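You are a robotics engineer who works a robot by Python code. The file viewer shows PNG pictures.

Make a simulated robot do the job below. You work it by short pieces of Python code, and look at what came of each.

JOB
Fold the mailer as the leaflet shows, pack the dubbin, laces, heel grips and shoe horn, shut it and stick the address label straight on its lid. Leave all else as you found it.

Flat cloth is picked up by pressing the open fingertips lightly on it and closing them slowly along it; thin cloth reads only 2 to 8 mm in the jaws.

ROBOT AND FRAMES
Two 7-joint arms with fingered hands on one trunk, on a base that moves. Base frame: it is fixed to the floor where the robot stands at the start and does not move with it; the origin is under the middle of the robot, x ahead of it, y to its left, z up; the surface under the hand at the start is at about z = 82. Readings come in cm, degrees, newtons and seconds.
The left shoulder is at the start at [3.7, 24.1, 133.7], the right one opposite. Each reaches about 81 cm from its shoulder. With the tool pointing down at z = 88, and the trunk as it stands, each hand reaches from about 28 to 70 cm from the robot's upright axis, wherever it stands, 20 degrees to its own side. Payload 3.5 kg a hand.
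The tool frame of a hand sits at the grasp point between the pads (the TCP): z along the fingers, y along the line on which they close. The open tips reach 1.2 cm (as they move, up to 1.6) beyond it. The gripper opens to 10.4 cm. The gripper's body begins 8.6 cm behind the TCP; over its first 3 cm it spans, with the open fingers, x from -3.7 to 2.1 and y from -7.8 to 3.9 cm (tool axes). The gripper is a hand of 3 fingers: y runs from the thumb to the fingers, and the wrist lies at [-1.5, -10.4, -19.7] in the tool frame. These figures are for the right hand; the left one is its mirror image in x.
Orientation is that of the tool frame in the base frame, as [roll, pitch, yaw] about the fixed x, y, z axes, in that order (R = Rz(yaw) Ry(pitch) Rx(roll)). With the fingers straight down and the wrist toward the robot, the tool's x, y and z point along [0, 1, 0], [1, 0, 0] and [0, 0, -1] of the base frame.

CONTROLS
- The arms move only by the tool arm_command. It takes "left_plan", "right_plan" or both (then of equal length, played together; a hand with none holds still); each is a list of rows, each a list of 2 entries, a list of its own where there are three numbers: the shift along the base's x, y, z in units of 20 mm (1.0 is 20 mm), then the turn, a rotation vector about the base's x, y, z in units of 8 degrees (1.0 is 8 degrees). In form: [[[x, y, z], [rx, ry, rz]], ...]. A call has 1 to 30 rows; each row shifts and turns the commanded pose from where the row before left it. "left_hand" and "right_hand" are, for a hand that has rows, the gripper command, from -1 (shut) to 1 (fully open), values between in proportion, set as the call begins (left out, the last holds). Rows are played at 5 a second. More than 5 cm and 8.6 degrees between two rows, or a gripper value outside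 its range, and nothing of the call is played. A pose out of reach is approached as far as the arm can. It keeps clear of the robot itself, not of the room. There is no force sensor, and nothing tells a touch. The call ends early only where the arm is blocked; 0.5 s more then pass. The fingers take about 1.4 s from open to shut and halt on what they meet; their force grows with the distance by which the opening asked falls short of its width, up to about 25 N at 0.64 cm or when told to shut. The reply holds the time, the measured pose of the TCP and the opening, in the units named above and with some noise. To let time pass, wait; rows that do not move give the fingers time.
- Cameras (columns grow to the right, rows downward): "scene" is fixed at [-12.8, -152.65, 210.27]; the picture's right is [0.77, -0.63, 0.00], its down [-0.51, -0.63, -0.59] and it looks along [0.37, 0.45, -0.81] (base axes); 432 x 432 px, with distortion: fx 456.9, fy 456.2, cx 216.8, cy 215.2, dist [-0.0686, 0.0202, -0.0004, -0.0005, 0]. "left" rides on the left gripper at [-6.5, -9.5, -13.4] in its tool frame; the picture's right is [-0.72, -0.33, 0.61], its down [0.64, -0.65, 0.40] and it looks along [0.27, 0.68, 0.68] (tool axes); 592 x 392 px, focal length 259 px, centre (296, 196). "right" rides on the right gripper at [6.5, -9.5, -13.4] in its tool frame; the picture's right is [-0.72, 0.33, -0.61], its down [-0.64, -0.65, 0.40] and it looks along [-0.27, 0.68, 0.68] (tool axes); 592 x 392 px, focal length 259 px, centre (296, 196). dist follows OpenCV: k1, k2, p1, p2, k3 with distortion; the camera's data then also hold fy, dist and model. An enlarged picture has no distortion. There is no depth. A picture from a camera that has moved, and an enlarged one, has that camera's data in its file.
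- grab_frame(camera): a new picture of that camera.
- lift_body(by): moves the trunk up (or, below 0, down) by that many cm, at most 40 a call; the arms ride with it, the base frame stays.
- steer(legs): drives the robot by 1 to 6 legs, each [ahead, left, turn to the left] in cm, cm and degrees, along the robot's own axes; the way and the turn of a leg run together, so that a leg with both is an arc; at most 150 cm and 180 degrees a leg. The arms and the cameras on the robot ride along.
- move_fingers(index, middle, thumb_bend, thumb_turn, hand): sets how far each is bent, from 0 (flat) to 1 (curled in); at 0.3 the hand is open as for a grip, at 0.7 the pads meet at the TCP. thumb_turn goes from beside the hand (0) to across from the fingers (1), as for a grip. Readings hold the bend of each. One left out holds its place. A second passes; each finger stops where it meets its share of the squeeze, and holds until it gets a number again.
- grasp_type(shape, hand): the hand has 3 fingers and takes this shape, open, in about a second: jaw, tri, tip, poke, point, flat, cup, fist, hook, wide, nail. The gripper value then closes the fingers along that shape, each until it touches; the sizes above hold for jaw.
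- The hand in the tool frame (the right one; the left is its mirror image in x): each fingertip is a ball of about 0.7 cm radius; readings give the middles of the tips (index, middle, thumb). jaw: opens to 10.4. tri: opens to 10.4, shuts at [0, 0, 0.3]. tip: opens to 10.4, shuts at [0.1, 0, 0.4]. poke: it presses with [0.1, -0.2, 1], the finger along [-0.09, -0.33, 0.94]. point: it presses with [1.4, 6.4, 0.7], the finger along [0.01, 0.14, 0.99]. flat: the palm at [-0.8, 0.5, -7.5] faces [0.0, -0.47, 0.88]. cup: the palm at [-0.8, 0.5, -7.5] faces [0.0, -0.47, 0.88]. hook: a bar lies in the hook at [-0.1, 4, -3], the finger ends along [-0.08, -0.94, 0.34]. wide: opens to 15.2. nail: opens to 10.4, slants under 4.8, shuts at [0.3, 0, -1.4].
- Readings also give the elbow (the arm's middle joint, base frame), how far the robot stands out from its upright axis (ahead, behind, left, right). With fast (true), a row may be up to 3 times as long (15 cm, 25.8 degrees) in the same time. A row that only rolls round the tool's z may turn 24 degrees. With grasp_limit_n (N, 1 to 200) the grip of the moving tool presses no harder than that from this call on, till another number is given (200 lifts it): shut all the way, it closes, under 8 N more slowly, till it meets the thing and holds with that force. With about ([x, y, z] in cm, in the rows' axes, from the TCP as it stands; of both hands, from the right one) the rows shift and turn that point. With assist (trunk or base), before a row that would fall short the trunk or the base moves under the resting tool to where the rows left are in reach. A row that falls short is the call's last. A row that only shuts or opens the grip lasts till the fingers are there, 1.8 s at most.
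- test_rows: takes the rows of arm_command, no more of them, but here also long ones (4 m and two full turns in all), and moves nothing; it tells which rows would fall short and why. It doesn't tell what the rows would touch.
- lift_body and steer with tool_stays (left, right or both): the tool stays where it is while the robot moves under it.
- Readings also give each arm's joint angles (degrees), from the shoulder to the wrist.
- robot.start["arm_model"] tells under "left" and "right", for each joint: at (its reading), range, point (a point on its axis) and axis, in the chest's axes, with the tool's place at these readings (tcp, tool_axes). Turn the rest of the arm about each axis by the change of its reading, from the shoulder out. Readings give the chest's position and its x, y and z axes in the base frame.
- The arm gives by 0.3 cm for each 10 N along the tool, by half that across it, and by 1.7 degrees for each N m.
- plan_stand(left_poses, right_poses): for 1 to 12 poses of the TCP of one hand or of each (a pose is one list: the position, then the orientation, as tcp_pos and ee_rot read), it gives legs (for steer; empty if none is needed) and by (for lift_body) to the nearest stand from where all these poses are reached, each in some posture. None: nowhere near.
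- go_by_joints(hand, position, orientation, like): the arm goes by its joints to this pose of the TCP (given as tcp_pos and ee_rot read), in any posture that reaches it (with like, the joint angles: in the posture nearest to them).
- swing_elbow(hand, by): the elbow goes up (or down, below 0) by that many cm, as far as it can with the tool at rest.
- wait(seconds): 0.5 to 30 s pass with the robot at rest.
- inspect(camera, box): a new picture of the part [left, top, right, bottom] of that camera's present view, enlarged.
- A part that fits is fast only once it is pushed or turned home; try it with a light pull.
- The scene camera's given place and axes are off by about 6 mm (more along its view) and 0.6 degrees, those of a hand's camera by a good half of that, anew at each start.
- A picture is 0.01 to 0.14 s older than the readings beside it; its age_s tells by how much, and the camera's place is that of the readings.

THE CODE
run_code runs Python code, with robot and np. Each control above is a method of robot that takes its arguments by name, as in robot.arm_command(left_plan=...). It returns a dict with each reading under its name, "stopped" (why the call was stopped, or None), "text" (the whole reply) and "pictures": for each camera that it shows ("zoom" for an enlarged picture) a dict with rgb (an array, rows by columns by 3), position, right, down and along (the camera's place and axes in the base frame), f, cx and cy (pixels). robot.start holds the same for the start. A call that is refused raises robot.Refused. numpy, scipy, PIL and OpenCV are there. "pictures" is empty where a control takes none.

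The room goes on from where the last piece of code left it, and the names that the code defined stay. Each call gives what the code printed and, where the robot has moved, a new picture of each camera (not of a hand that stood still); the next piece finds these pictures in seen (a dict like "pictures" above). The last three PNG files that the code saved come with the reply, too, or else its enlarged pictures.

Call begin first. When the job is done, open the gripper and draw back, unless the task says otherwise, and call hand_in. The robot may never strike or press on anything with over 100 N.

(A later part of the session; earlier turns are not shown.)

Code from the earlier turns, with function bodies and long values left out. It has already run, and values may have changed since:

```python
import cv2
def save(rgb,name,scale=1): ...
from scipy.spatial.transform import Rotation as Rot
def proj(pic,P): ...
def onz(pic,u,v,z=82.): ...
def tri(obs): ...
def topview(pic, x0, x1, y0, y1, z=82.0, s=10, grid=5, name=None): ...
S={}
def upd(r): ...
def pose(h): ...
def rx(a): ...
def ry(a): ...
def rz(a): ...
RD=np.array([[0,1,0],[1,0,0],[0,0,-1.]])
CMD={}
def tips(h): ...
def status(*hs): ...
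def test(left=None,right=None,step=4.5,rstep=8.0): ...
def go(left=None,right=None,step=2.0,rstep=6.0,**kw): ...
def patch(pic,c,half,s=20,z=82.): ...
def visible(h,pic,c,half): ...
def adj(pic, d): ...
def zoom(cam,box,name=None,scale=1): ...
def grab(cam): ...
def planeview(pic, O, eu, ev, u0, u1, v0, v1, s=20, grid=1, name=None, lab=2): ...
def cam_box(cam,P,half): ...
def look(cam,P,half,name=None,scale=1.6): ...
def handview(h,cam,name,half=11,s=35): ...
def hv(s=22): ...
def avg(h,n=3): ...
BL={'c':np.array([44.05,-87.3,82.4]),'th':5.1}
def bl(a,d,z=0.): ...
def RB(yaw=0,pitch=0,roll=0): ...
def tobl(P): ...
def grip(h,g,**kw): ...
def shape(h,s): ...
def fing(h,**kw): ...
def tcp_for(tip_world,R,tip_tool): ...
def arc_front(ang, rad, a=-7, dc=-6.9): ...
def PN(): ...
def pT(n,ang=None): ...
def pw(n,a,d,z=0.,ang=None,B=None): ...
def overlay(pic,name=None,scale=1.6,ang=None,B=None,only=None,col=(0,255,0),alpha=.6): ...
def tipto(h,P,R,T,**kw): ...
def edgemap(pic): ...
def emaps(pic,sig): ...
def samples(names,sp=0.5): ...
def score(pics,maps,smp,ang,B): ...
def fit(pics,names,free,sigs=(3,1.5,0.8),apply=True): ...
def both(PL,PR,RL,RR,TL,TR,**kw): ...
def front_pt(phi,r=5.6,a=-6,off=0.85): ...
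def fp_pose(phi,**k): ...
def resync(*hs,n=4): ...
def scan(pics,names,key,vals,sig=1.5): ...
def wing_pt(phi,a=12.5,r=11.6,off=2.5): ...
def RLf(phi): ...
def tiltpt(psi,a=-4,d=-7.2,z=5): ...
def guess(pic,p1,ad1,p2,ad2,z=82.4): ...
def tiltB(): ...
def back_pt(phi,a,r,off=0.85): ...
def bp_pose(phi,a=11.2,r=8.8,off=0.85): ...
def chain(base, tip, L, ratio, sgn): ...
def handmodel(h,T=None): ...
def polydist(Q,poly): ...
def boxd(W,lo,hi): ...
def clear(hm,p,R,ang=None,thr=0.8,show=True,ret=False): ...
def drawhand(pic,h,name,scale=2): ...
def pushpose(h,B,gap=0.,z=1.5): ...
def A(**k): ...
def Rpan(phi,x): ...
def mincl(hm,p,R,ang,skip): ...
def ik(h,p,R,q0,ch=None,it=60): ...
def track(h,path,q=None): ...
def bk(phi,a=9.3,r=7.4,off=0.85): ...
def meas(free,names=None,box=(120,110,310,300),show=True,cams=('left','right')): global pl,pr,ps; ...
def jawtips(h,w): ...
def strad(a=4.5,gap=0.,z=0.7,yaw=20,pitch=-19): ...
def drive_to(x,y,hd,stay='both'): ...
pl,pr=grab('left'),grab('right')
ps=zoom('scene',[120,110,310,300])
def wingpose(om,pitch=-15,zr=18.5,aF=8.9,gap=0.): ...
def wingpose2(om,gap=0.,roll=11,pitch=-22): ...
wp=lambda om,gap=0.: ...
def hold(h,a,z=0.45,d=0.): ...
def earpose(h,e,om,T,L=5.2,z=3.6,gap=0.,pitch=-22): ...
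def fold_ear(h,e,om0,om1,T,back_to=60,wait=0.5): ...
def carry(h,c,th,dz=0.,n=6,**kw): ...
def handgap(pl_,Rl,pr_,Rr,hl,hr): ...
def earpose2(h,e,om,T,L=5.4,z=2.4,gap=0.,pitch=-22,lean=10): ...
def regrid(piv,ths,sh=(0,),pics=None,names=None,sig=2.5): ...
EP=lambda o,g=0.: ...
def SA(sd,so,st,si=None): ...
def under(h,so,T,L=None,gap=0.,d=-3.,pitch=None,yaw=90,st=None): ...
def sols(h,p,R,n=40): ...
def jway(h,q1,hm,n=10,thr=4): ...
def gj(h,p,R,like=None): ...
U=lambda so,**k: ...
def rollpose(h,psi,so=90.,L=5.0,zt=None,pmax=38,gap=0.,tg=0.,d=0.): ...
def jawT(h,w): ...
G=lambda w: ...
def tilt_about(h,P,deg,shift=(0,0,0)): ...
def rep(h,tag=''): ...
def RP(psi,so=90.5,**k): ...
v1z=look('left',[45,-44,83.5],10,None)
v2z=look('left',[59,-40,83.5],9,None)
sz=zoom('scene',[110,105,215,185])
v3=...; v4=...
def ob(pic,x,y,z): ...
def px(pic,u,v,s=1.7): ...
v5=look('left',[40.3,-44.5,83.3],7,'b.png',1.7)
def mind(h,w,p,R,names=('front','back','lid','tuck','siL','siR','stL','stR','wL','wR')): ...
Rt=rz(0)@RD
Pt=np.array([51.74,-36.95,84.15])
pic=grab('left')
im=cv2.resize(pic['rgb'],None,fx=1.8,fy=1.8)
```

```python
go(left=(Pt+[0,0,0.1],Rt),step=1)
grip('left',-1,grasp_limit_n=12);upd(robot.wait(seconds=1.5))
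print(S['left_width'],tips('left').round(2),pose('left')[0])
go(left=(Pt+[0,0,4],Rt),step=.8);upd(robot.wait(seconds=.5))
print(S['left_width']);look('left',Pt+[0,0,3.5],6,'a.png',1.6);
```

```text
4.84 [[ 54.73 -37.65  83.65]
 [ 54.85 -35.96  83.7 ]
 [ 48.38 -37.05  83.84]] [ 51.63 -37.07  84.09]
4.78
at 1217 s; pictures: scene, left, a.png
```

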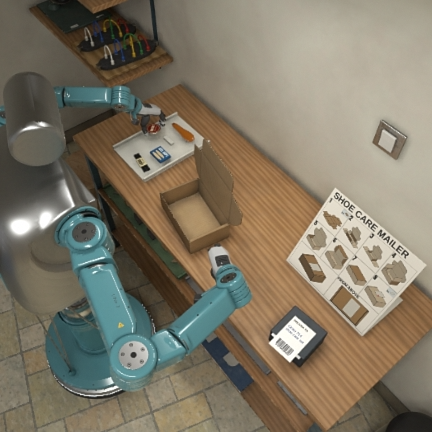

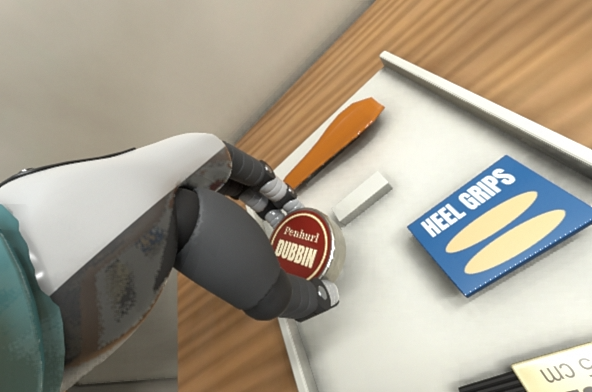

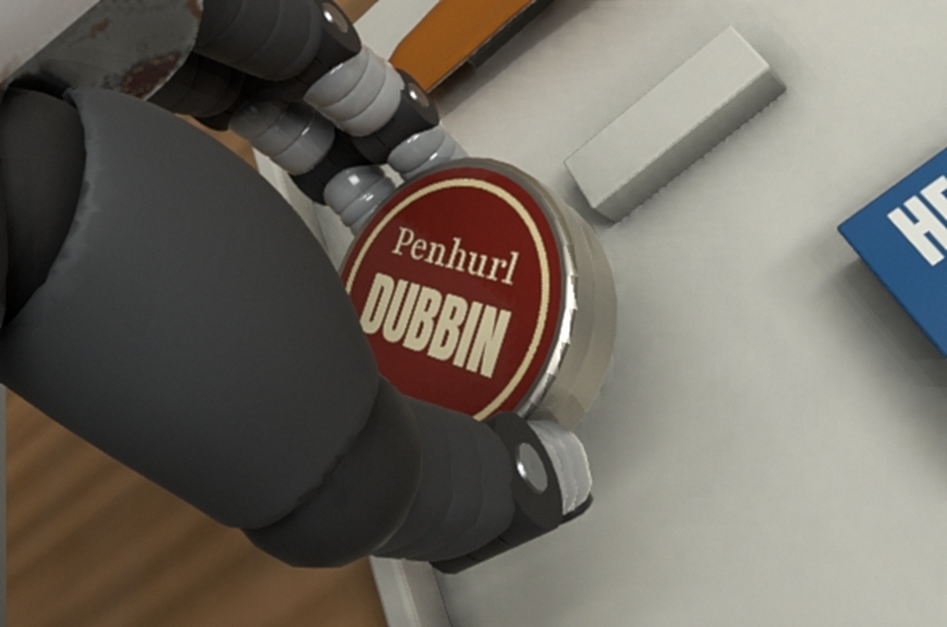

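```python
def chk(h,w,path,n=6):
    hm=handmodel(h,jawT(h,w));cur=CMD[h];out=[]
    for p,R in path:
        worst=(99,None)
        for t in np.linspace(0,1,n+1)[1:]:
            Rt_=Rot.from_rotvec(Rot.from_matrix(R@cur[1].T).as_rotvec()*t).as_matrix()@cur[1]
            res=clear(hm,cur[0]+(np.array(p)-cur[0])*t,Rt_,ret=True)
            for k in res:
                if k not in('TRAY','TABLE','floor') and res[k].min()<worst[0]: worst=(round(float(res[k].min()),1),k)
        out.append(worst);cur=(np.array(p),R)
    return out
R=RB(-76,0);P=bl(-3.8,2.6,1.36)
path=[(np.array([47,-39,95.]),rz(-15)@RD),(np.array([39,-56,96.]),rz(-60)@RD),(bl(3,0,12),R),(P+[0,0,9.5],R),(P+[0,0,2],R)]
print(chk('left',5,path+[(P,R)]),chk('left',6.2,[(P,R)],n=1));t=test(left=path+[(P,R)]);print(t)
if 'every row' in t:
    go(left=path,step=2,rstep=6)
    go(left=(P,R),step=.5);upd(robot.wait(seconds=.5));rep('left')
    grip('left',G(6.2));upd(robot.wait(seconds=1.5))
    go(left=(P+[0,0,10],R),step=1.5)
    meas(['x','y','th'],show=False);overlay(ps,'a.png',2)
```

```text
[(21.2, 'wL'), (8.7, 'stL'), (4.2, 'siL'), (2.2, 'lid'), (1.0, 'siR'), (1.0, 'siR')] [(0.7, 'siR')]
every row is in reach
left fingertips at the last pose, as now bent (base frame): [[40.9, -85.3, 83.2], [42.5, -85.3, 83.2], [41.2, -78.9, 83.4]]
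 w 4.7 bend [0.51, 0.51, 0.52, 1.0] tips [[-6.92, 2.64, 0.69], [-6.57, 4.13, 0.76], [-0.6, 1.69, 0.92]] err [ 0.02 -0.15 -0.23]
fit [ 39.57 -77.8   82.4 ] -10.7 {}
at 1232 s; pictures: scene, left, a.png
```

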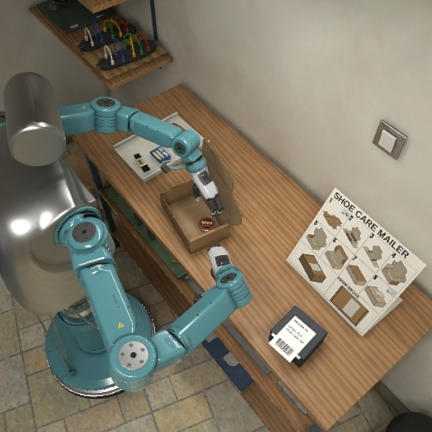

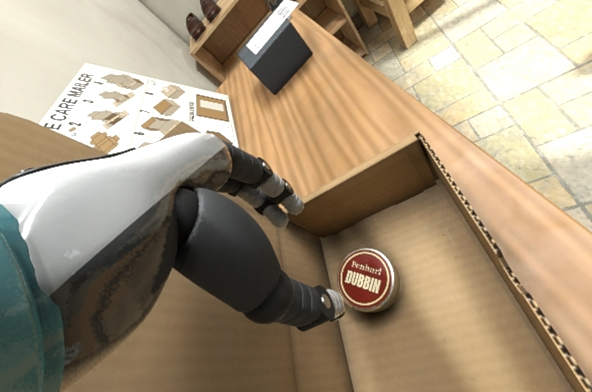

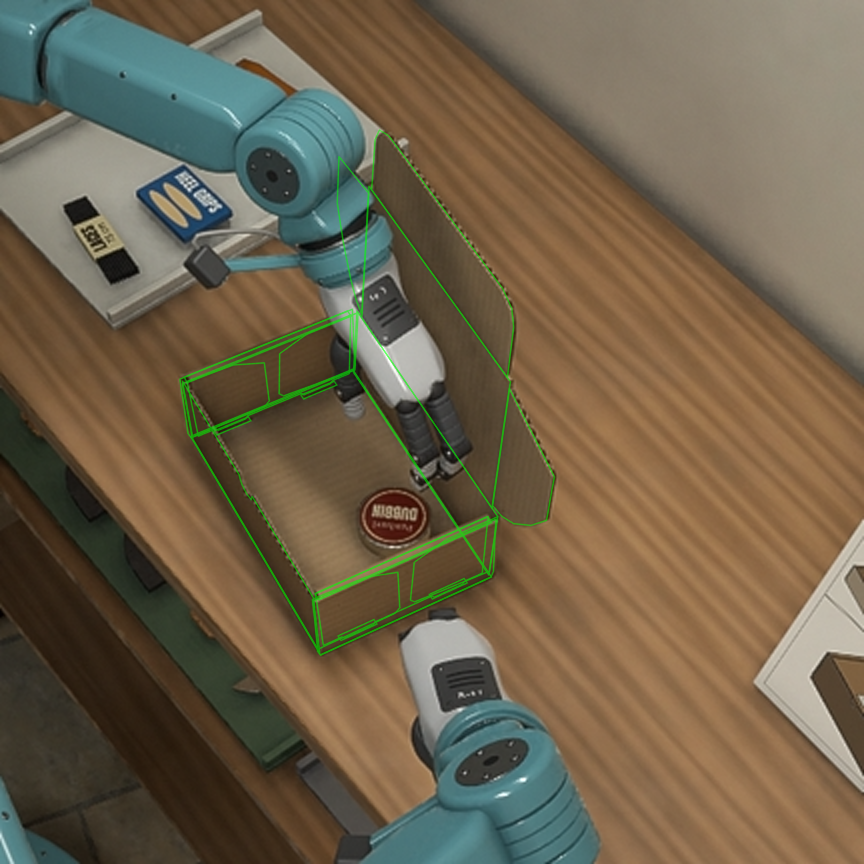

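```python
def obst(h,w,p,R,lo,hi):
    C,rad,lab=handmodel(h,jawT(h,w));d=boxd(p+C@R.T,lo,hi)-rad;return round(d.min(),2),lab[d.argmin()]
Rl=rz(-7.5)@RD;Pl=np.array([40.6,-44.45,84.05])
print(obst('left',3.7,Pl,Rl,[45.26,-49.8,84.1],[50.25,-42.87,84.9]))
path=[(bl(3,0,12.5),RB(-76,0)),(np.array([39,-56,96.]),rz(-50)@RD),(Pl+[0,0,7],Rl),(Pl+[0,0,3],Rl)]
print(chk('left',6.2,path));t=test(left=path+[(Pl,Rl)]);print(t)
if 'every row' in t:
    go(left=path,step=2.5,rstep=7,left_hand=G(3.8));upd(robot.wait(seconds=1))
    z=look('left',[40.5,-44.4,83.5],6,None);topview(z,35,47,-51,-38,z=83.65,s=55,grid=1,name='a.png');print(avg('left',2));print(tips('left'))
```

```text
(np.float64(-0.11), 'm2')
[(2.6, 'lid'), (4.5, 'siL'), (8.7, 'wL'), (17.4, 'wL')]
every row is in reach
left fingertips at the last pose, as now bent (base frame): [[44.2, -45.5, 83.4], [44.4, -43.8, 83.4], [36.7, -43.9, 83.6]]
(array([ 40.53, -44.39,  86.92]), array([[-0.51,  2.5 ,  0.41],
       [ 1.13,  2.62,  0.42],
       [ 0.02, -2.75,  0.25]]), array([-0.16,  0.32, -0.  ]))
[[ 42.94 -45.22  86.5 ]
 [ 43.27 -43.61  86.48]
 [ 37.8  -44.01  86.68]]
at 1239 s; pictures: scene, left, a.png
```

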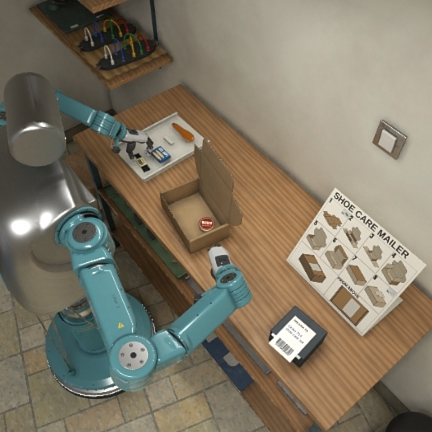

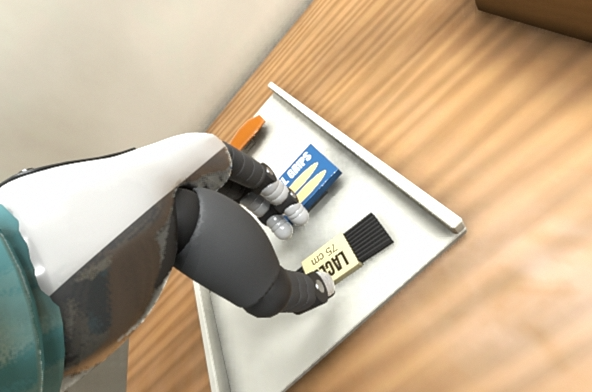

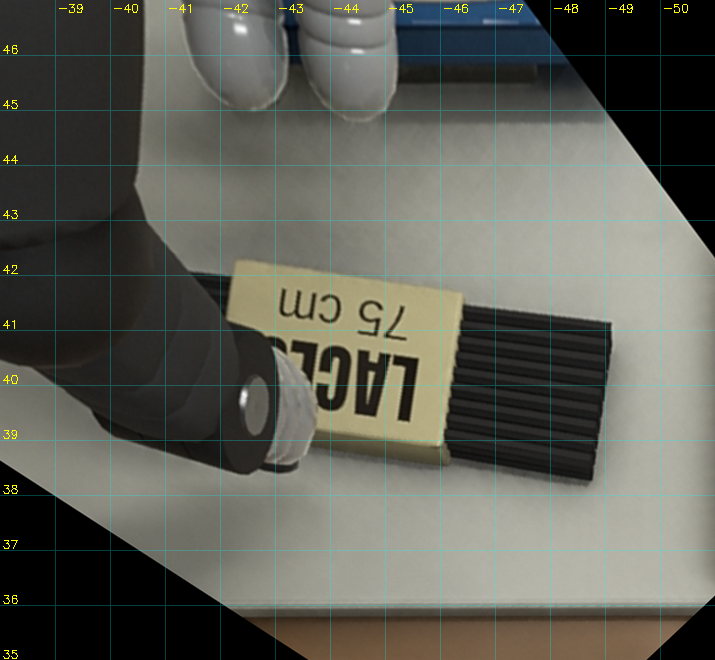

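```python
Rl=rz(-7.5)@ry(-3)@RD;Pl=np.array([40.47,-43.9,84.12])
print(obst('left',3.7,Pl,Rl,[45.26,-49.8,84.1],[50.25,-42.87,84.9]))
go(left=[(Pl+[0,0,2],Rl),(Pl,Rl)],step=.6);upd(robot.wait(seconds=.5))
print(avg('left',2)[0]-Pl,tips('left').round(2))
grip('left',-1,grasp_limit_n=8);upd(robot.wait(seconds=1.5))
print(S['left_width'],tips('left').round(2))
go(left=(Pl+[-0.5,0,4],Rl),step=.8);upd(robot.wait(seconds=.5))
print(S['left_width']);look('left',Pl+[-0.5,0,3.5],6,'a.png',1.6);zoom('scene',[110,105,215,185],'b.png',1.6);
```

```text
(np.float64(0.15), 'm2')
[-0.05  0.04  0.05] [[ 42.89 -44.67  83.85]
 [ 43.22 -43.06  83.84]
 [ 37.8  -43.54  83.75]]
2.31 [[ 42.01 -44.63  84.01]
 [ 42.36 -42.9   83.88]
 [ 38.37 -43.52  83.84]]
2.0
at 1247 s; pictures: scene, left, a.png, b.png
```

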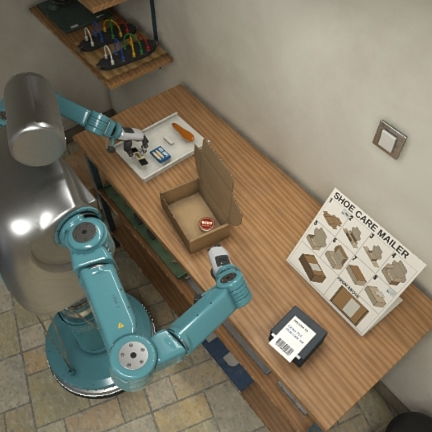

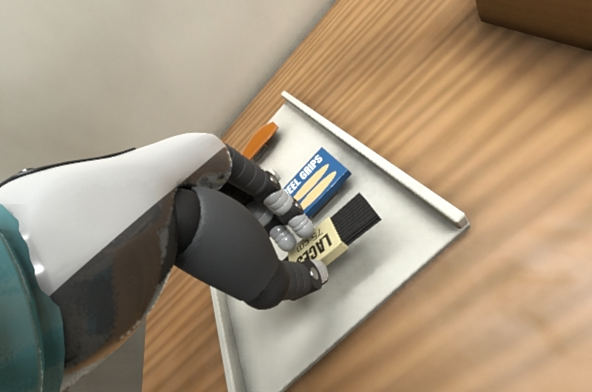

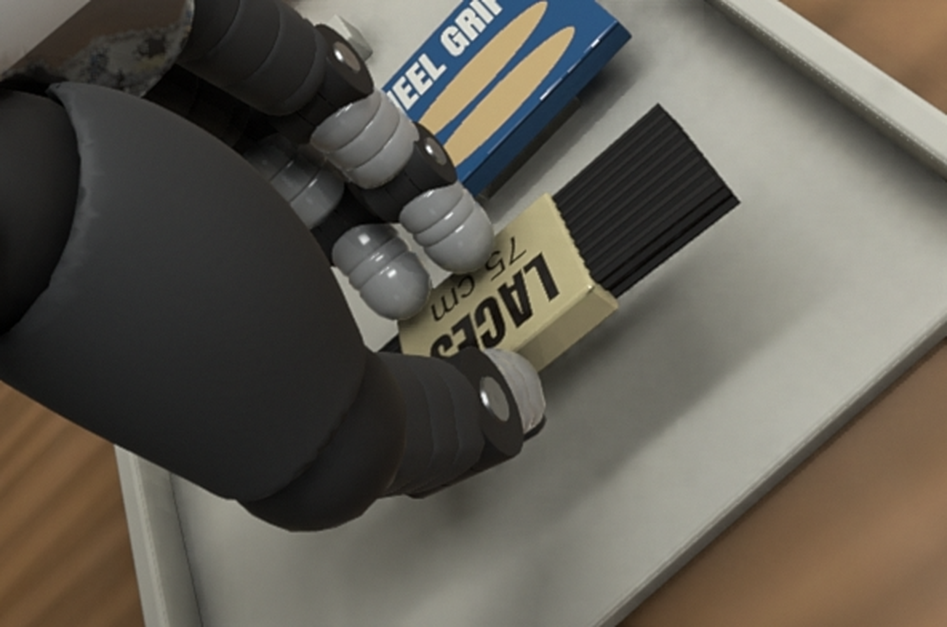

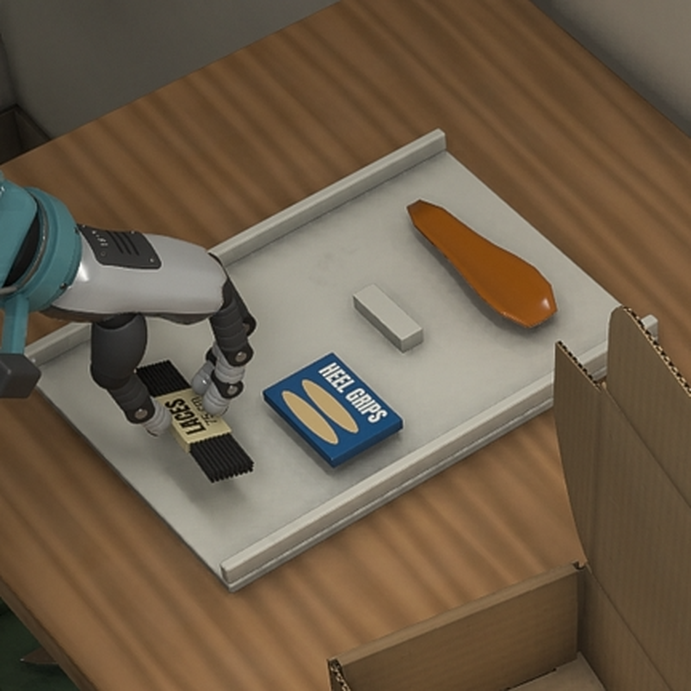

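```python
print(S['left_width'])
go(left=(Pl+[-1.2,0,0.35],Rl),step=.8);print(S['left_width'])
grip('left',G(3.8),grasp_limit_n=8);upd(robot.wait(seconds=1.5))
go(left=(Pl+[-1.2,0,4],rz(-7.5)@RD),step=1)
shape('left','nail');grip('left',G(3.7));upd(robot.wait(seconds=2))
a=avg('left',3);print(a,S['left_width']);TN=a[1]
z=look('left',[39.3,-44.4,83.5],6,None);topview(z,34,46,-51,-38,z=83.65,s=55,grid=1,name='a.png')
z2=zoom('scene',[120,140,170,180]);topview(z2,34,46,-51,-38,z=83.65,s=55,grid=1,name='b.png');
```

```text
2.0
2.01
(array([ 39.38, -43.78,  88.07]), array([[-0.19,  2.63, -1.37],
       [ 0.79, -0.35, -4.66],
       [-0.05, -2.63, -1.44]]), array([ 0.13,  0.19, -0.1 ])) 3.68
at 1259 s; pictures: scene, left, a.png, b.png
```

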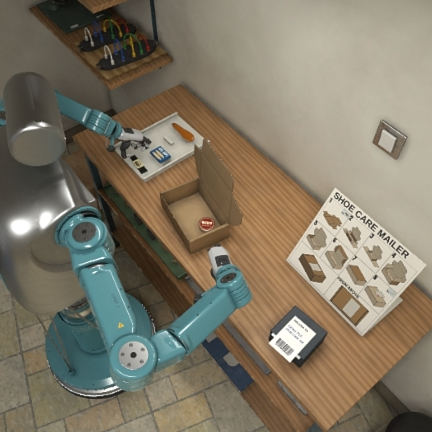

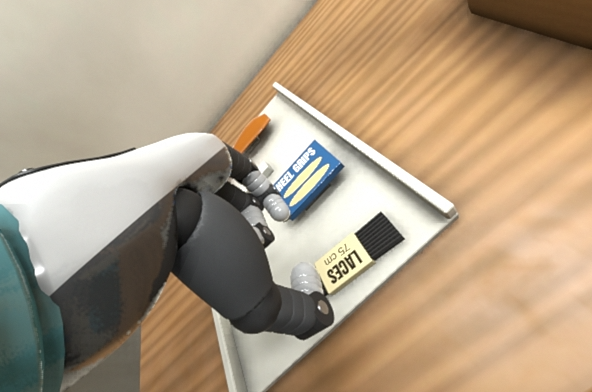

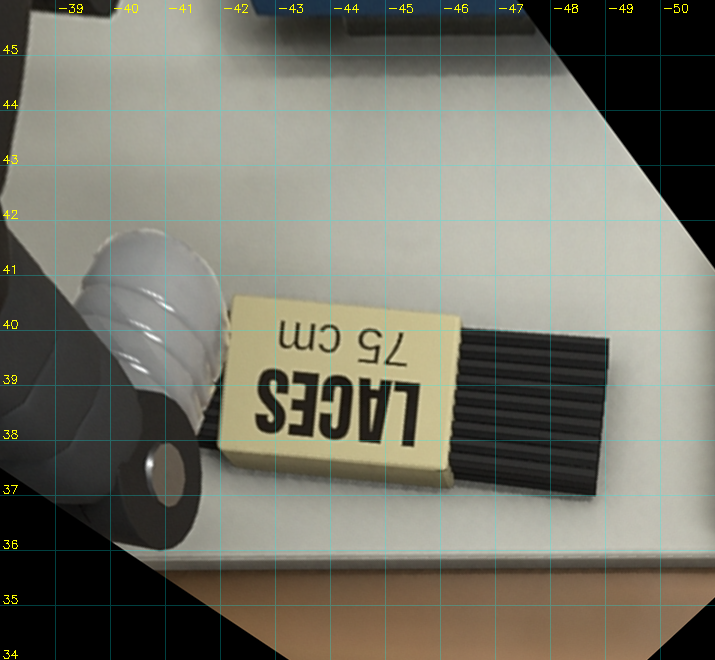

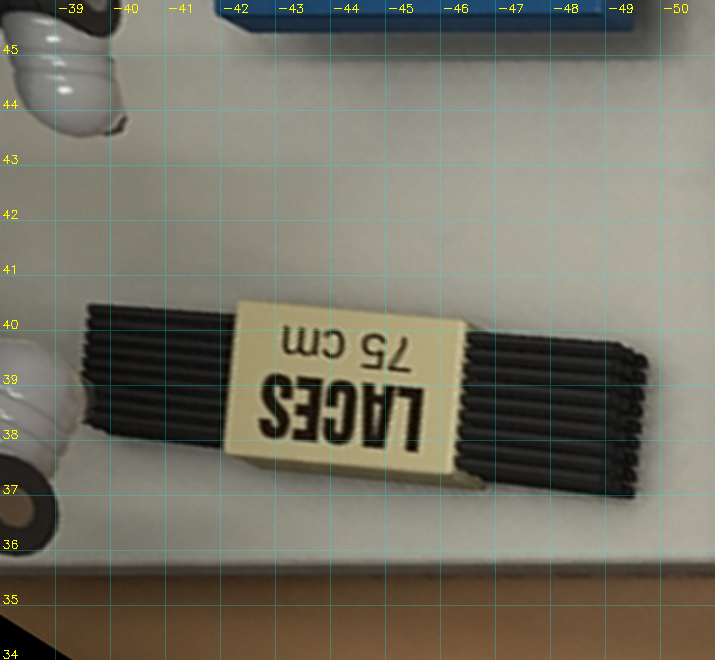

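```python
Rl=rz(-5.5)@RD;Pl=np.array([39.0,-44.1,82.2])
hmN=handmodel('left',TN);C,rad,lab=hmN;d=boxd(Pl+C@Rl.T,[45.26,-49.8,84.1],[50.25,-42.87,84.9])-rad;print(d.min(),lab[d.argmin()])
go(left=[(Pl+[0,0,2.5],Rl),(Pl+[0,0,0.3],Rl)],step=.8);print(avg('left',2)[0]-CMD['left'][0],tips('left').round(2))
go(left=(Pl,Rl),step=.3);print(avg('left',2)[0]-CMD['left'][0],tips('left').round(2))
grip('left',-1,grasp_limit_n=6);upd(robot.wait(seconds=1.5))
print(S['left_width'],tips('left').round(2))
go(left=(Pl+[0,0,4],Rl),step=.8);upd(robot.wait(seconds=1))
print(S['left_width']);look('left',Pl+[0,0,5],6,'a.png',1.6);zoom('scene',[110,125,190,185],'b.png',1.6);
```

```text
0.3917588850678656 i1
[-0.02  0.22  0.11] [[ 41.58 -44.33  83.97]
 [ 38.72 -43.06  87.27]
 [ 36.36 -43.67  84.06]]
[-0.03  0.12  0.  ] [[ 41.59 -44.31  83.56]
 [ 38.71 -43.16  86.86]
 [ 36.35 -43.77  83.65]]
2.28 [[ 40.72 -44.38  83.56]
 [ 38.84 -43.1   88.15]
 [ 36.97 -43.97  83.75]]
2.26
at 1269 s; pictures: scene, left, a.png, b.png
```

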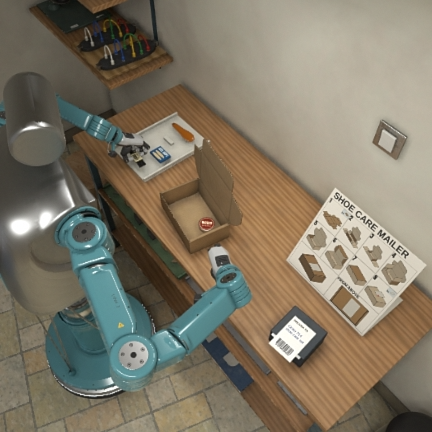

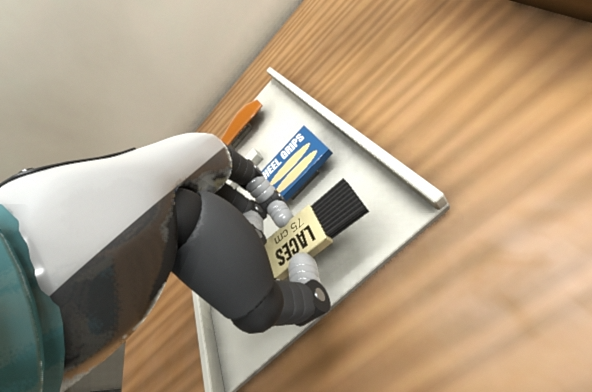

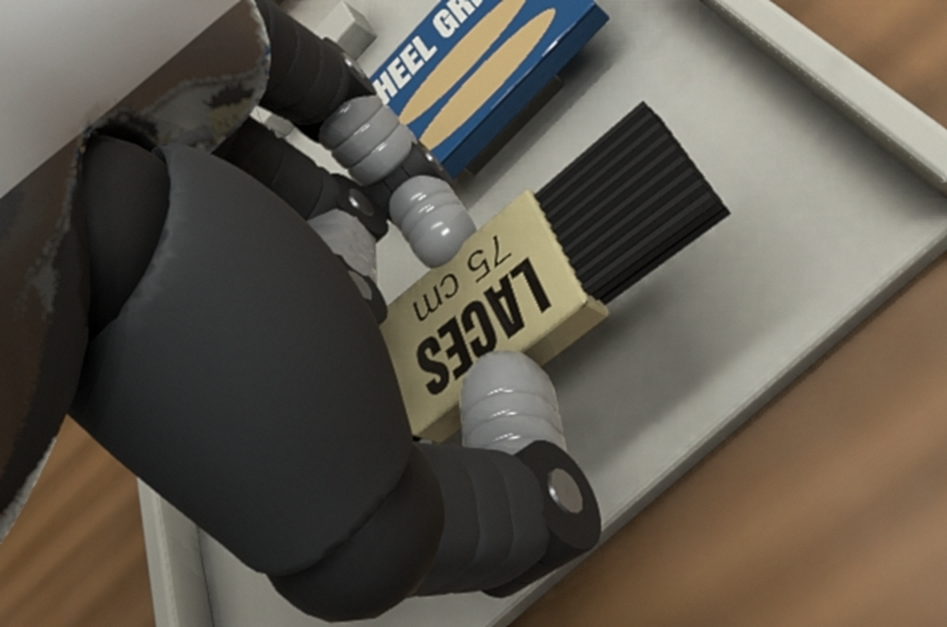

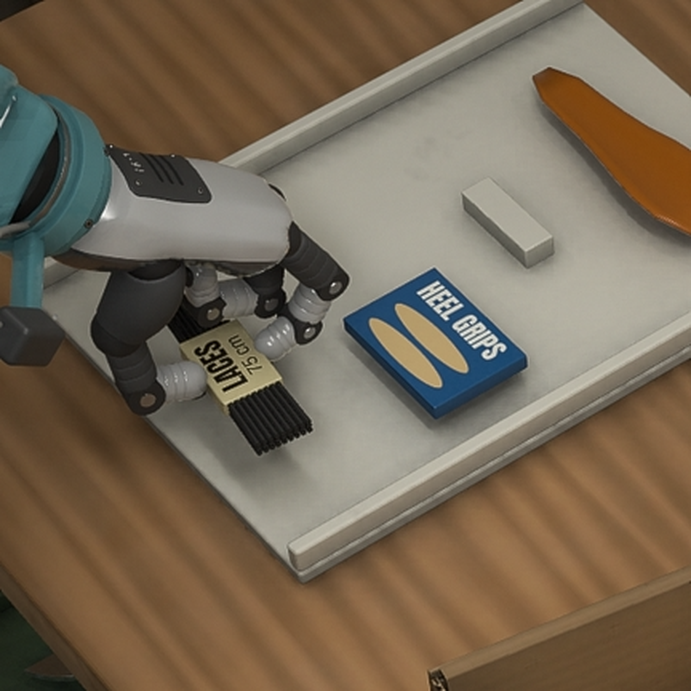

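```python
def mind2(hm,p,R,names=('front','back','lid','tuck','siL','siR','stL','stR','wL','wR')):
    res=clear(hm,p,R,ret=True);k=min(names,key=lambda k:res[k].min());return round(float(res[k].min()),1),k,hm[2][res[k].argmin()]
TN3=TN.copy();TN3[0,1]=2.35;TN3[2,1]=-2.35;hmN=handmodel('left',TN3)
for d in (-0.5,-1,-1.5,-2): print(d,[mind2(hmN,bl(3.5,d,-0.6),RB(0,pit)) for pit in (0,4)])
for a in (2,3,4): print('along d',a,mind2(hmN,bl(a,1.0,-0.6),RB(-90,0)))
for d in (2.5,3.0,3.4):
  for roll in (0,6,-6):
    hm=handmodel('left',jawT('left',5.8));R=RB(-90,0,roll)
    print('pack',d,roll,[mind2(hm,bl(4.3,d,z),R) for z in (1.2,5,9,12)])
```

```text
-0.5 [(1.2, 'front', 't1'), (1.2, 'back', 'i1')]
-1 [(0.7, 'front', 't1'), (0.9, 'front', 't1')]
-1.5 [(0.2, 'front', 't1'), (0.4, 'front', 't1')]
-2 [(-0.3, 'front', 't1'), (-0.1, 'front', 't1')]
along d 2 (1.3, 'wL', 'wrist')
along d 3 (1.5, 'wL', 'wrist')
along d 4 (1.2, 'siL', 't0')
pack 2.5 0 [(0.5, 'wL', 'wrist'), (1.0, 'lid', 'flange'), (1.3, 'tuck', 'flange'), (1.5, 'tuck', 'flange')]
pack 2.5 6 [(1.8, 'siL', 't1'), (1.8, 'stL', 't1'), (2.3, 'stL', 'ttip'), (3.0, 'tuck', 'flange')]
pack 2.5 -6 [(-1.4, 'wL', 'wrist'), (-0.5, 'lid', 'flange'), (-0.1, 'tuck', 'flange'), (0.1, 'tuck', 'flange')]
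pack 3.0 0 [(0.0, 'wL', 'wrist'), (0.5, 'lid', 'flange'), (0.8, 'tuck', 'flange'), (1.0, 'tuck', 'flange')]
pack 3.0 6 [(1.7, 'lid', 'flange'), (1.8, 'stL', 't1'), (2.2, 'tuck', 'flange'), (2.5, 'tuck', 'flange')]
pack 3.0 -6 [(-1.9, 'wL', 'wrist'), (-1.0, 'lid', 'flange'), (-0.6, 'tuck', 'flange'), (-0.4, 'tuck', 'flange')]
pack 3.4 0 [(-0.3, 'wL', 'wrist'), (0.1, 'wL', 'flange'), (0.4, 'tuck', 'flange'), (0.6, 'tuck', 'flange')]
pack 3.4 6 [(1.3, 'lid', 'flange'), (1.5, 'lid', 'flange'), (1.8, 'tuck', 'flange'), (2.1, 'tuck', 'flange')]
pack 3.4 -6 [(-2.2, 'wL', 'wrist'), (-1.4, 'wL', 'flange'), (-1.0, 'tuck', 'flange'), (-0.8, 'tuck', 'flange')]
at 1269 s; pictures: none, as the robot has not moved
```

```python
def chk2(h,hm,path,n=6):
    cur=CMD[h];out=[]
    for p,R in path:
        worst=(99,None)
        for t in np.linspace(0,1,n+1)[1:]:
            Rt_=Rot.from_rotvec(Rot.from_matrix(R@cur[1].T).as_rotvec()*t).as_matrix()@cur[1]
            res=clear(hm,cur[0]+(np.array(p)-cur[0])*t,Rt_,ret=True)
            for k in res:
                if k not in('TRAY','TABLE','floor') and res[k].min()<worst[0]: worst=(round(float(res[k].min()),1),k)
        out.append(worst);cur=(np.array(p),R)
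    return out
R=RB(0,1);P=bl(3.9,-1.3,-0.45)
path=[(np.array([39,-50,91.5]),rz(-8)@RD),(bl(10,-1.3,9.5),R),(P+[0,0,9.5],R),(P+[0,0,1.5],R)]
print(chk2('left',hmN,path+[(P,R)]));t=test(left=path+[(P,R)]);print(t)
if 'every row' in t:
    go(left=path[:3],step=1.5,rstep=4);print(S['left_width'])
    look('left',CMD['left'][0],7,'b.png',1.5)
    go(left=path[3],step=1)
    go(left=(P,R),step=.5);upd(robot.wait(seconds=.5));rep('left')
    grip('left',G(3.3));upd(robot.wait(seconds=1.5))
    go(left=[(P+[0,0,1.5],R),(P+rz(BL['th'])@[0.5,0,10],R)],step=1.2)
    meas(['x','y','th'],show=False);overlay(ps,'a.png',2)
```

```text
[(12.9, 'wL'), (2.9, 'siL'), (2.9, 'lid'), (0.5, 'front'), (0.5, 'front')]
every row is in reach
left fingertips at the last pose, as now bent (base frame): [[40.7, -74.1, 83.2], [39.1, -72.7, 87.8], [37.0, -73.4, 83.4]]
2.26
 w 2.25 bend [0.72, 1.0, 0.5, 1.0] tips [[3.74, 0.38, 0.9], [4.83, -1.56, 5.51], [3.7, -3.36, 1.04]] err [ 0.07 -0.13 -0.01]
fit [ 39.55 -77.73  82.4 ] -10.76 {}
at 1284 s; pictures: scene, left, b.png, a.png
```

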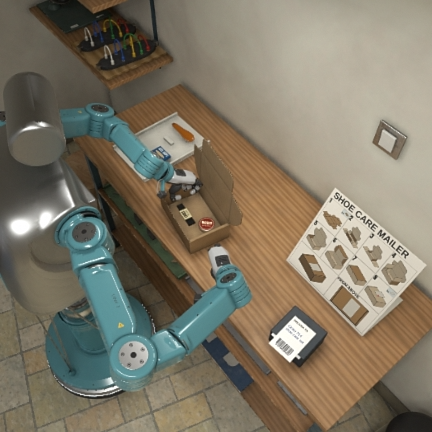

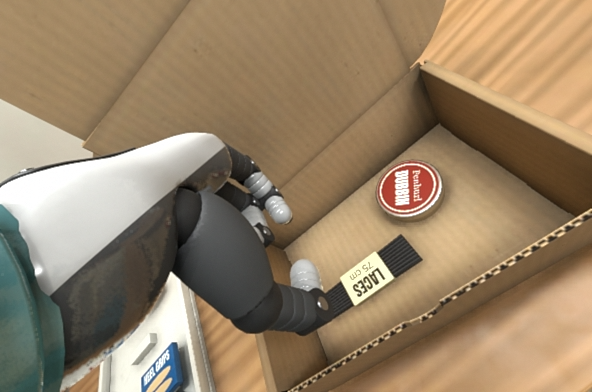

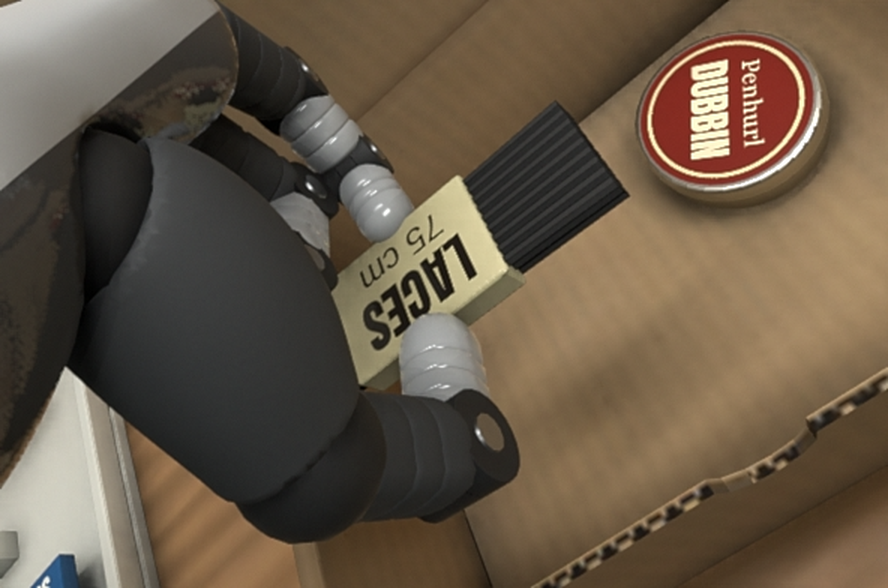

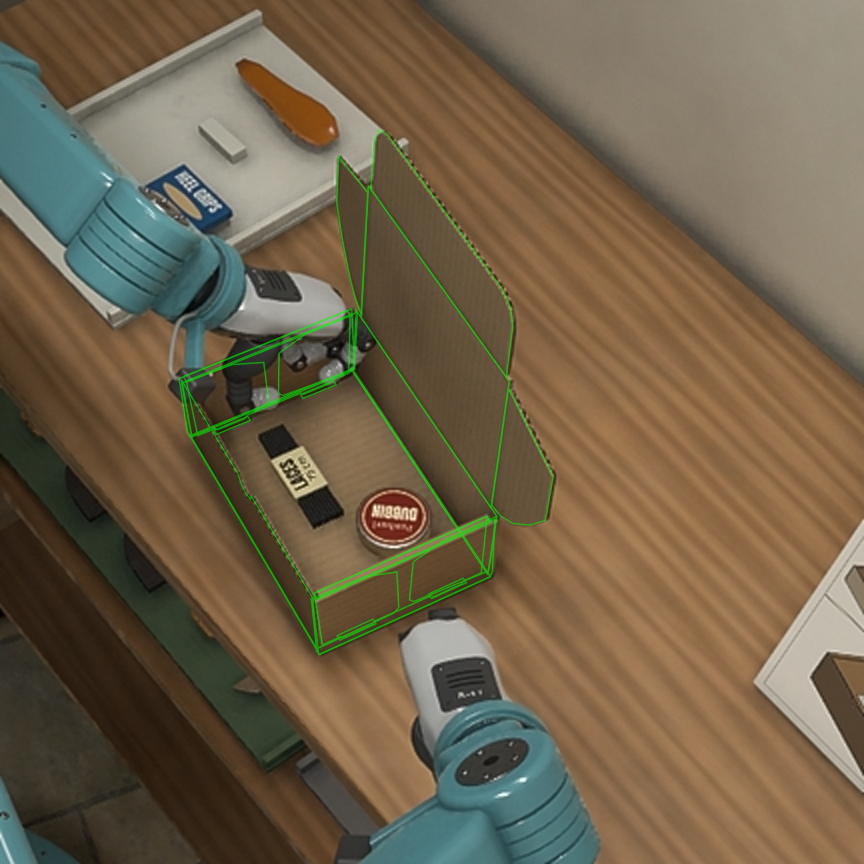

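```python
topview(pl,30,50,-92,-64,z=83.1,s=25,grid=0,name=None)
for nm,uv in (('lace far-right corner',(402,234)),('lace near-right',(423,260)),('tin',(409,187))): print(nm,tobl(onz(pl,*uv,83.05 if 'lace' in nm else 84.05)).round(2))
Rg=rz(0)@rx(4)@RD;Pg=np.array([47.76,-46.4,84.95])
path=[(np.array([40,-56,95.]),rz(-8)@RD),(Pg+[0,0,8],Rg)]
print(chk2('left',hmN,path));go(left=path,step=2.5)
shape('left','jaw');grip('left',G(6.5),grasp_limit_n=10);upd(robot.wait(seconds=1))
go(left=(Pg+[0,0,2.5],Rg),step=1.5);upd(robot.wait(seconds=.5))
z=look('left',[47.8,-46.4,84.8],6,None);topview(z,42,54,-53,-40,z=84.87,s=50,grid=1,name='a.png');print(tips('left').round(2))
```

```text
lace far-right corner [-1.17 -0.12  0.65]
lace near-right [-1.18 -2.85  0.65]
tin [-4.22  2.52  1.65]
[(2.9, 'lid'), (8.1, 'wL')]
[[ 51.8  -46.95  86.65]
 [ 51.81 -45.12  86.75]
 [ 43.77 -46.26  86.84]]
at 1292 s; pictures: scene, left, a.png
```

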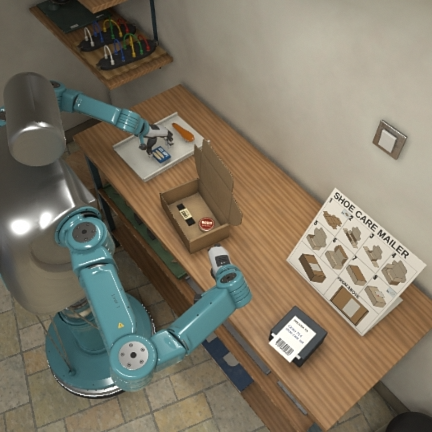

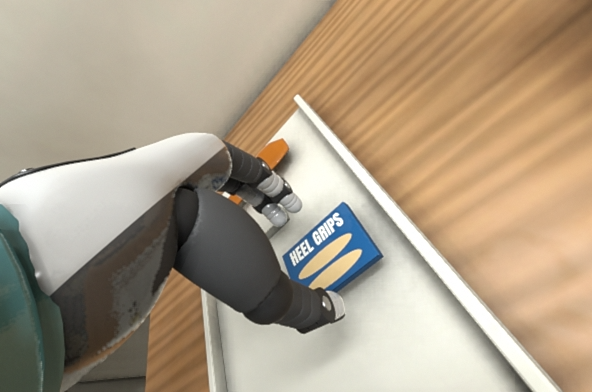

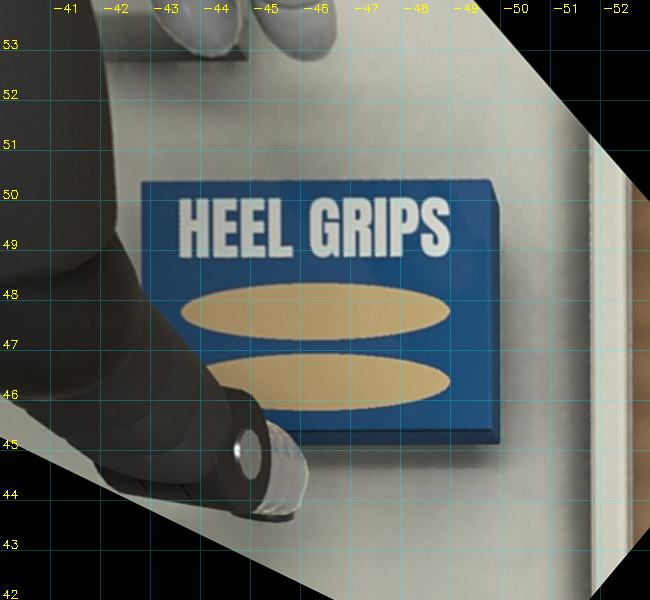

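```python
Pg=np.array([47.85,-46.4,85.15])
go(left=(Pg,Rg),step=.7);upd(robot.wait(seconds=.5));print(tips('left').round(2))
grip('left',-1,grasp_limit_n=10);upd(robot.wait(seconds=1.5))
a=avg('left',2);print(S['left_width'],(a[0]+a[1]@Rg.T).round(2),a[0])
go(left=(Pg+[0,0,4],Rg),step=.8);upd(robot.wait(seconds=1))
print(S['left_width']);look('left',Pg+[0,0,3.5],6,'a.png',1.6);zoom('scene',[120,115,200,175],'b.png',1.6);
```

```text
[[ 51.82 -46.84  84.32]
 [ 51.83 -45.01  84.42]
 [ 43.79 -46.15  84.51]]
4.35 [[ 50.62 -46.76  84.34]
 [ 50.78 -45.12  84.45]
 [ 44.68 -46.17  84.56]] [ 47.79 -46.17  84.8 ]
4.35
at 1300 s; pictures: scene, left, a.png, b.png
```

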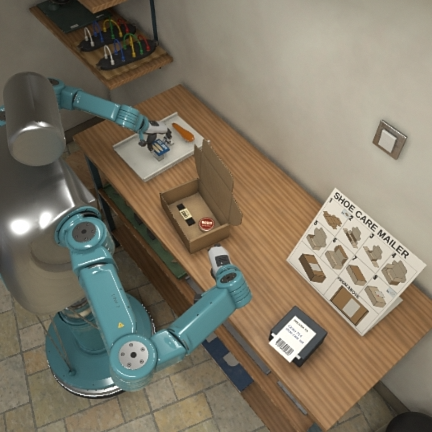

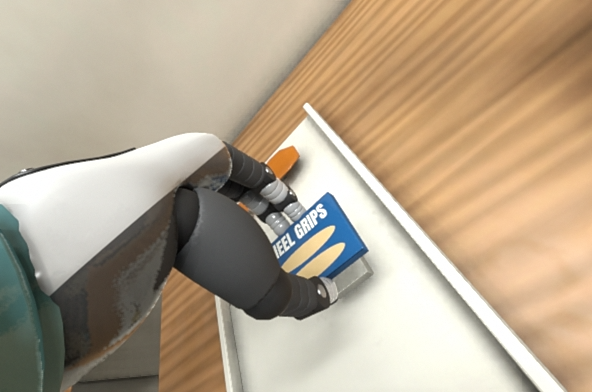

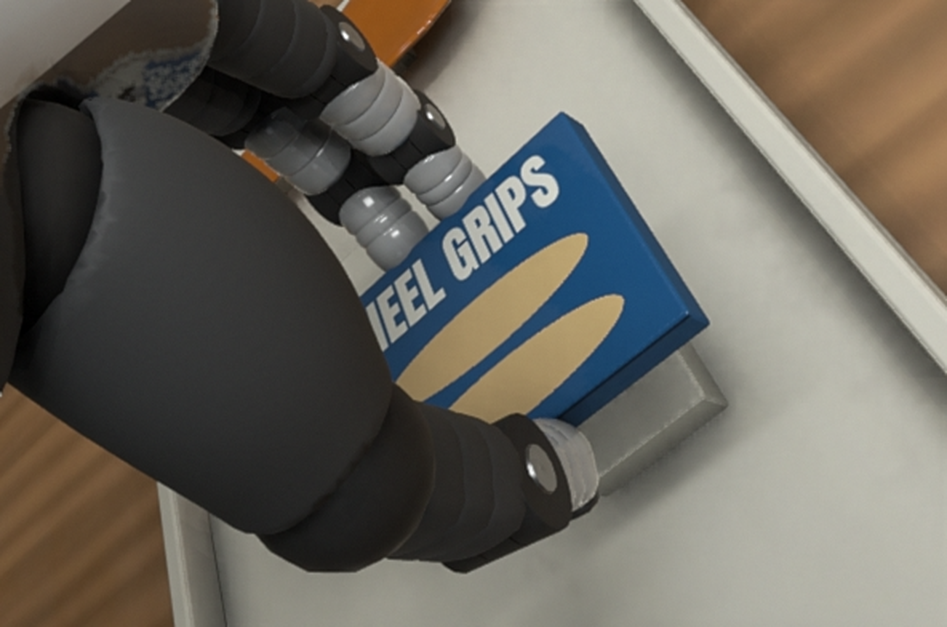

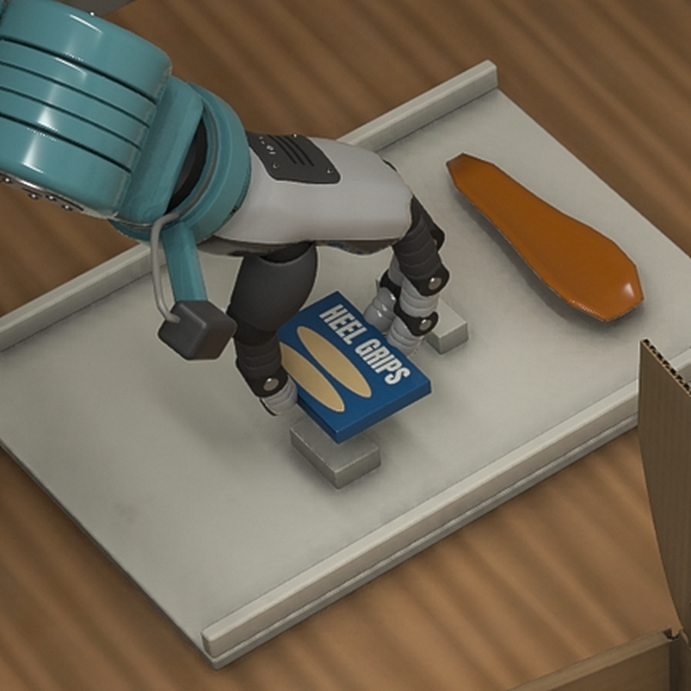

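```python
R=RB(-90,0,4);P=bl(4.8,3.55,1.4)
hm=handmodel('left',jawT('left',5.6))
path=[(np.array([44,-47,95.]),rz(-20)@rx(4)@RD),(np.array([38,-58,96.]),rz(-70)@rx(4)@RD),(bl(4.8,1.5,11),R),(bl(4.8,2.8,9.5),R),(bl(4.8,3.1,4),R),(P+[0,0,1.2],R)]
print(chk2('left',hm,path+[(P,R)]));t=test(left=path+[(P,R)]);print(t)
if 'every row' in t:
    go(left=path,step=1.8,rstep=5);print(S['left_width']);rep('left')
    z=look('left',bl(4.8,3,1),7,'b.png',1.5)
    go(left=(P,R),step=.4);upd(robot.wait(seconds=.5));rep('left')
    grip('left',G(5.8));upd(robot.wait(seconds=1.5))
    go(left=[(P+[0,0,3],R),(bl(4.8,2.0,11),R)],step=1.2)
    meas(['x','y','th'],show=False);overlay(ps,'a.png',2)
```

```text
[(13.0, 'wL'), (6.7, 'stL'), (3.1, 'stL'), (2.1, 'tuck'), (1.2, 'stL'), (0.8, 'wL'), (0.7, 'lid')]
every row is in reach
left fingertips at the last pose, as now bent (base frame): [[42.8, -76.2, 83.2], [44.4, -76.6, 83.3], [44.5, -70.5, 83.3]]
4.3
 w 4.3 bend [0.54, 0.53, 0.53, 1.0] tips [[2.23, 2.91, 1.84], [2.07, 4.55, 1.96], [8.17, 3.48, 2.09]] err [ 0.26 -0.06 -0.29]
 w 4.3 bend [0.54, 0.53, 0.53, 1.0] tips [[2.23, 2.91, 0.63], [2.07, 4.55, 0.75], [8.17, 3.47, 0.86]] err [ 0.26 -0.06 -0.3 ]
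fit [ 39.56 -77.81  82.4 ] -10.69 {}
at 1316 s; pictures: scene, left, b.png, a.png
```

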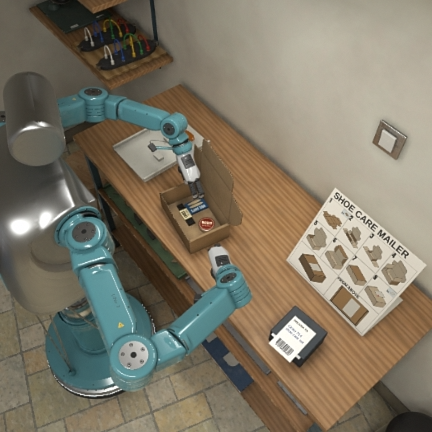

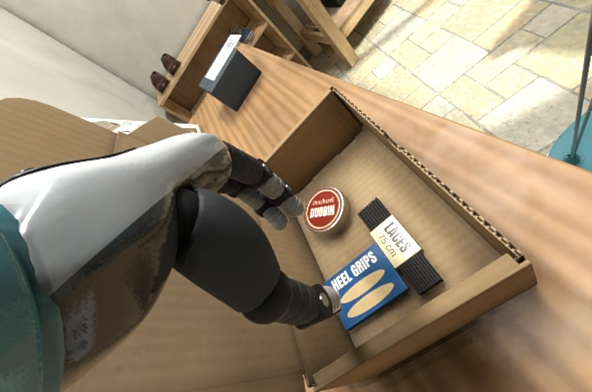

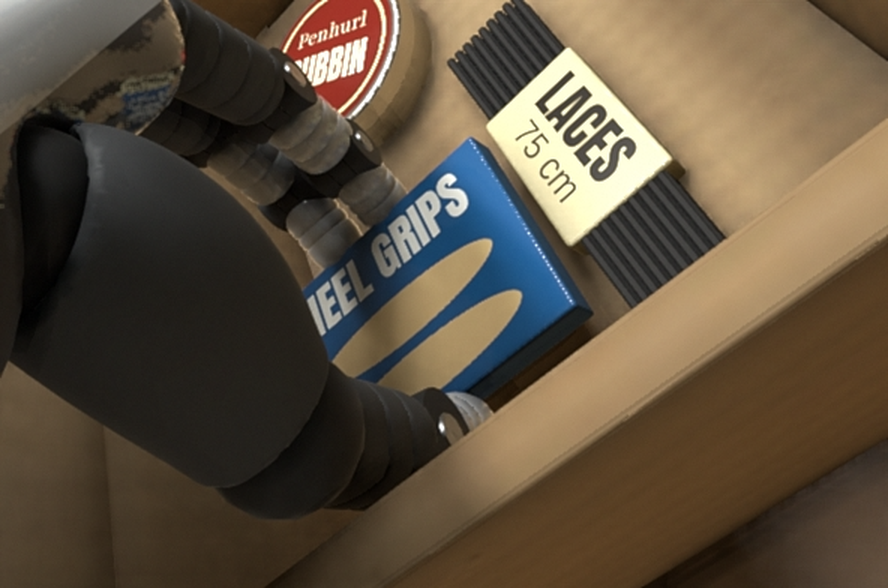

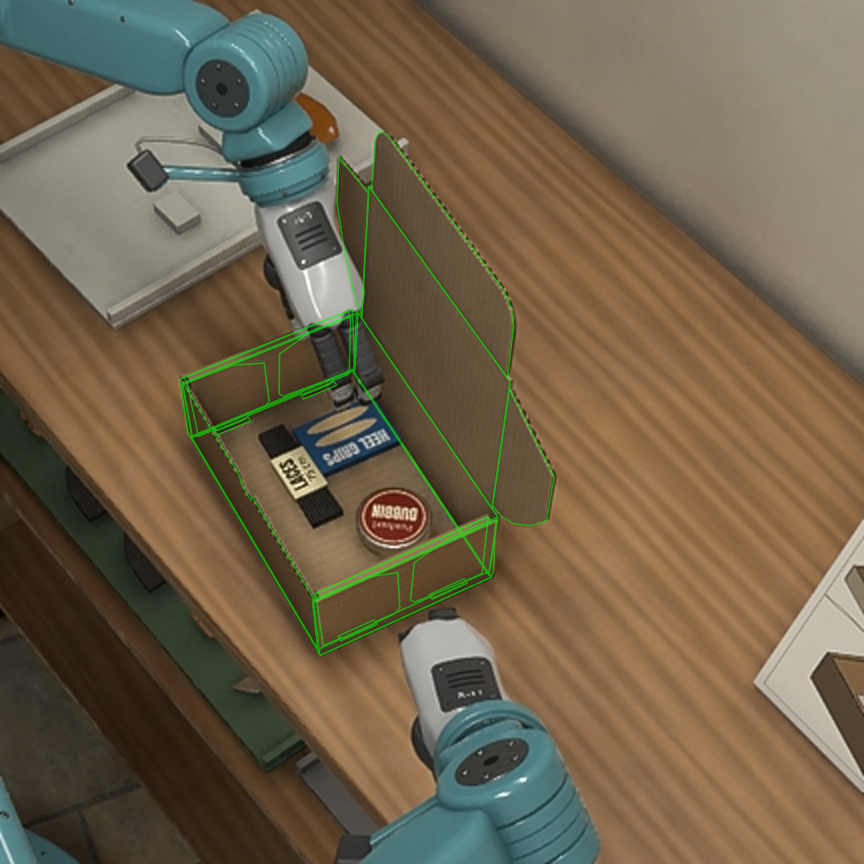

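```python
Rg=rz(0)@RD;Pg=np.array([61.75,-42.3,85.0])
path=[(bl(5,0,13),RB(-85,0)),(np.array([39,-56,97.]),rz(-60)@RD),(np.array([50,-43,95.]),rz(-15)@RD),(Pg+[0,0,7],Rg),(Pg+[0,0,2.8],Rg)]
print(chk('left',5.8,path));t=test(left=path+[(Pg,Rg)]);print(t)
if 'every row' in t:
    go(left=path,step=2.5,rstep=7,left_hand=G(4.6),grasp_limit_n=8);upd(robot.wait(seconds=1))
    z=look('left',[61.8,-42,84.5],8,None);topview(z,56,68,-50,-34,z=84.45,s=50,grid=1,name='a.png');a=avg('left',2);print(a[0],(a[0]+a[1]@Rg.T).round(2))
    z2=zoom('scene',[160,110,205,150]);topview(z2,56,68,-50,-34,z=84.45,s=50,grid=1,name='b.png')
```

```text
[(3.3, 'tuck'), (4.9, 'soL'), (7.8, 'wL'), (11.3, 'WALL'), (11.3, 'WALL')]
every row is in reach
left fingertips at the last pose, as now bent (base frame): [[65.3, -42.7, 84.4], [65.3, -41.0, 84.4], [58.0, -42.1, 84.5]]
[ 61.72 -42.11  87.52] [[ 64.71 -42.68  87.18]
 [ 64.68 -41.04  87.19]
 [ 58.64 -42.12  87.29]]
at 1323 s; pictures: scene, left, a.png, b.png
```

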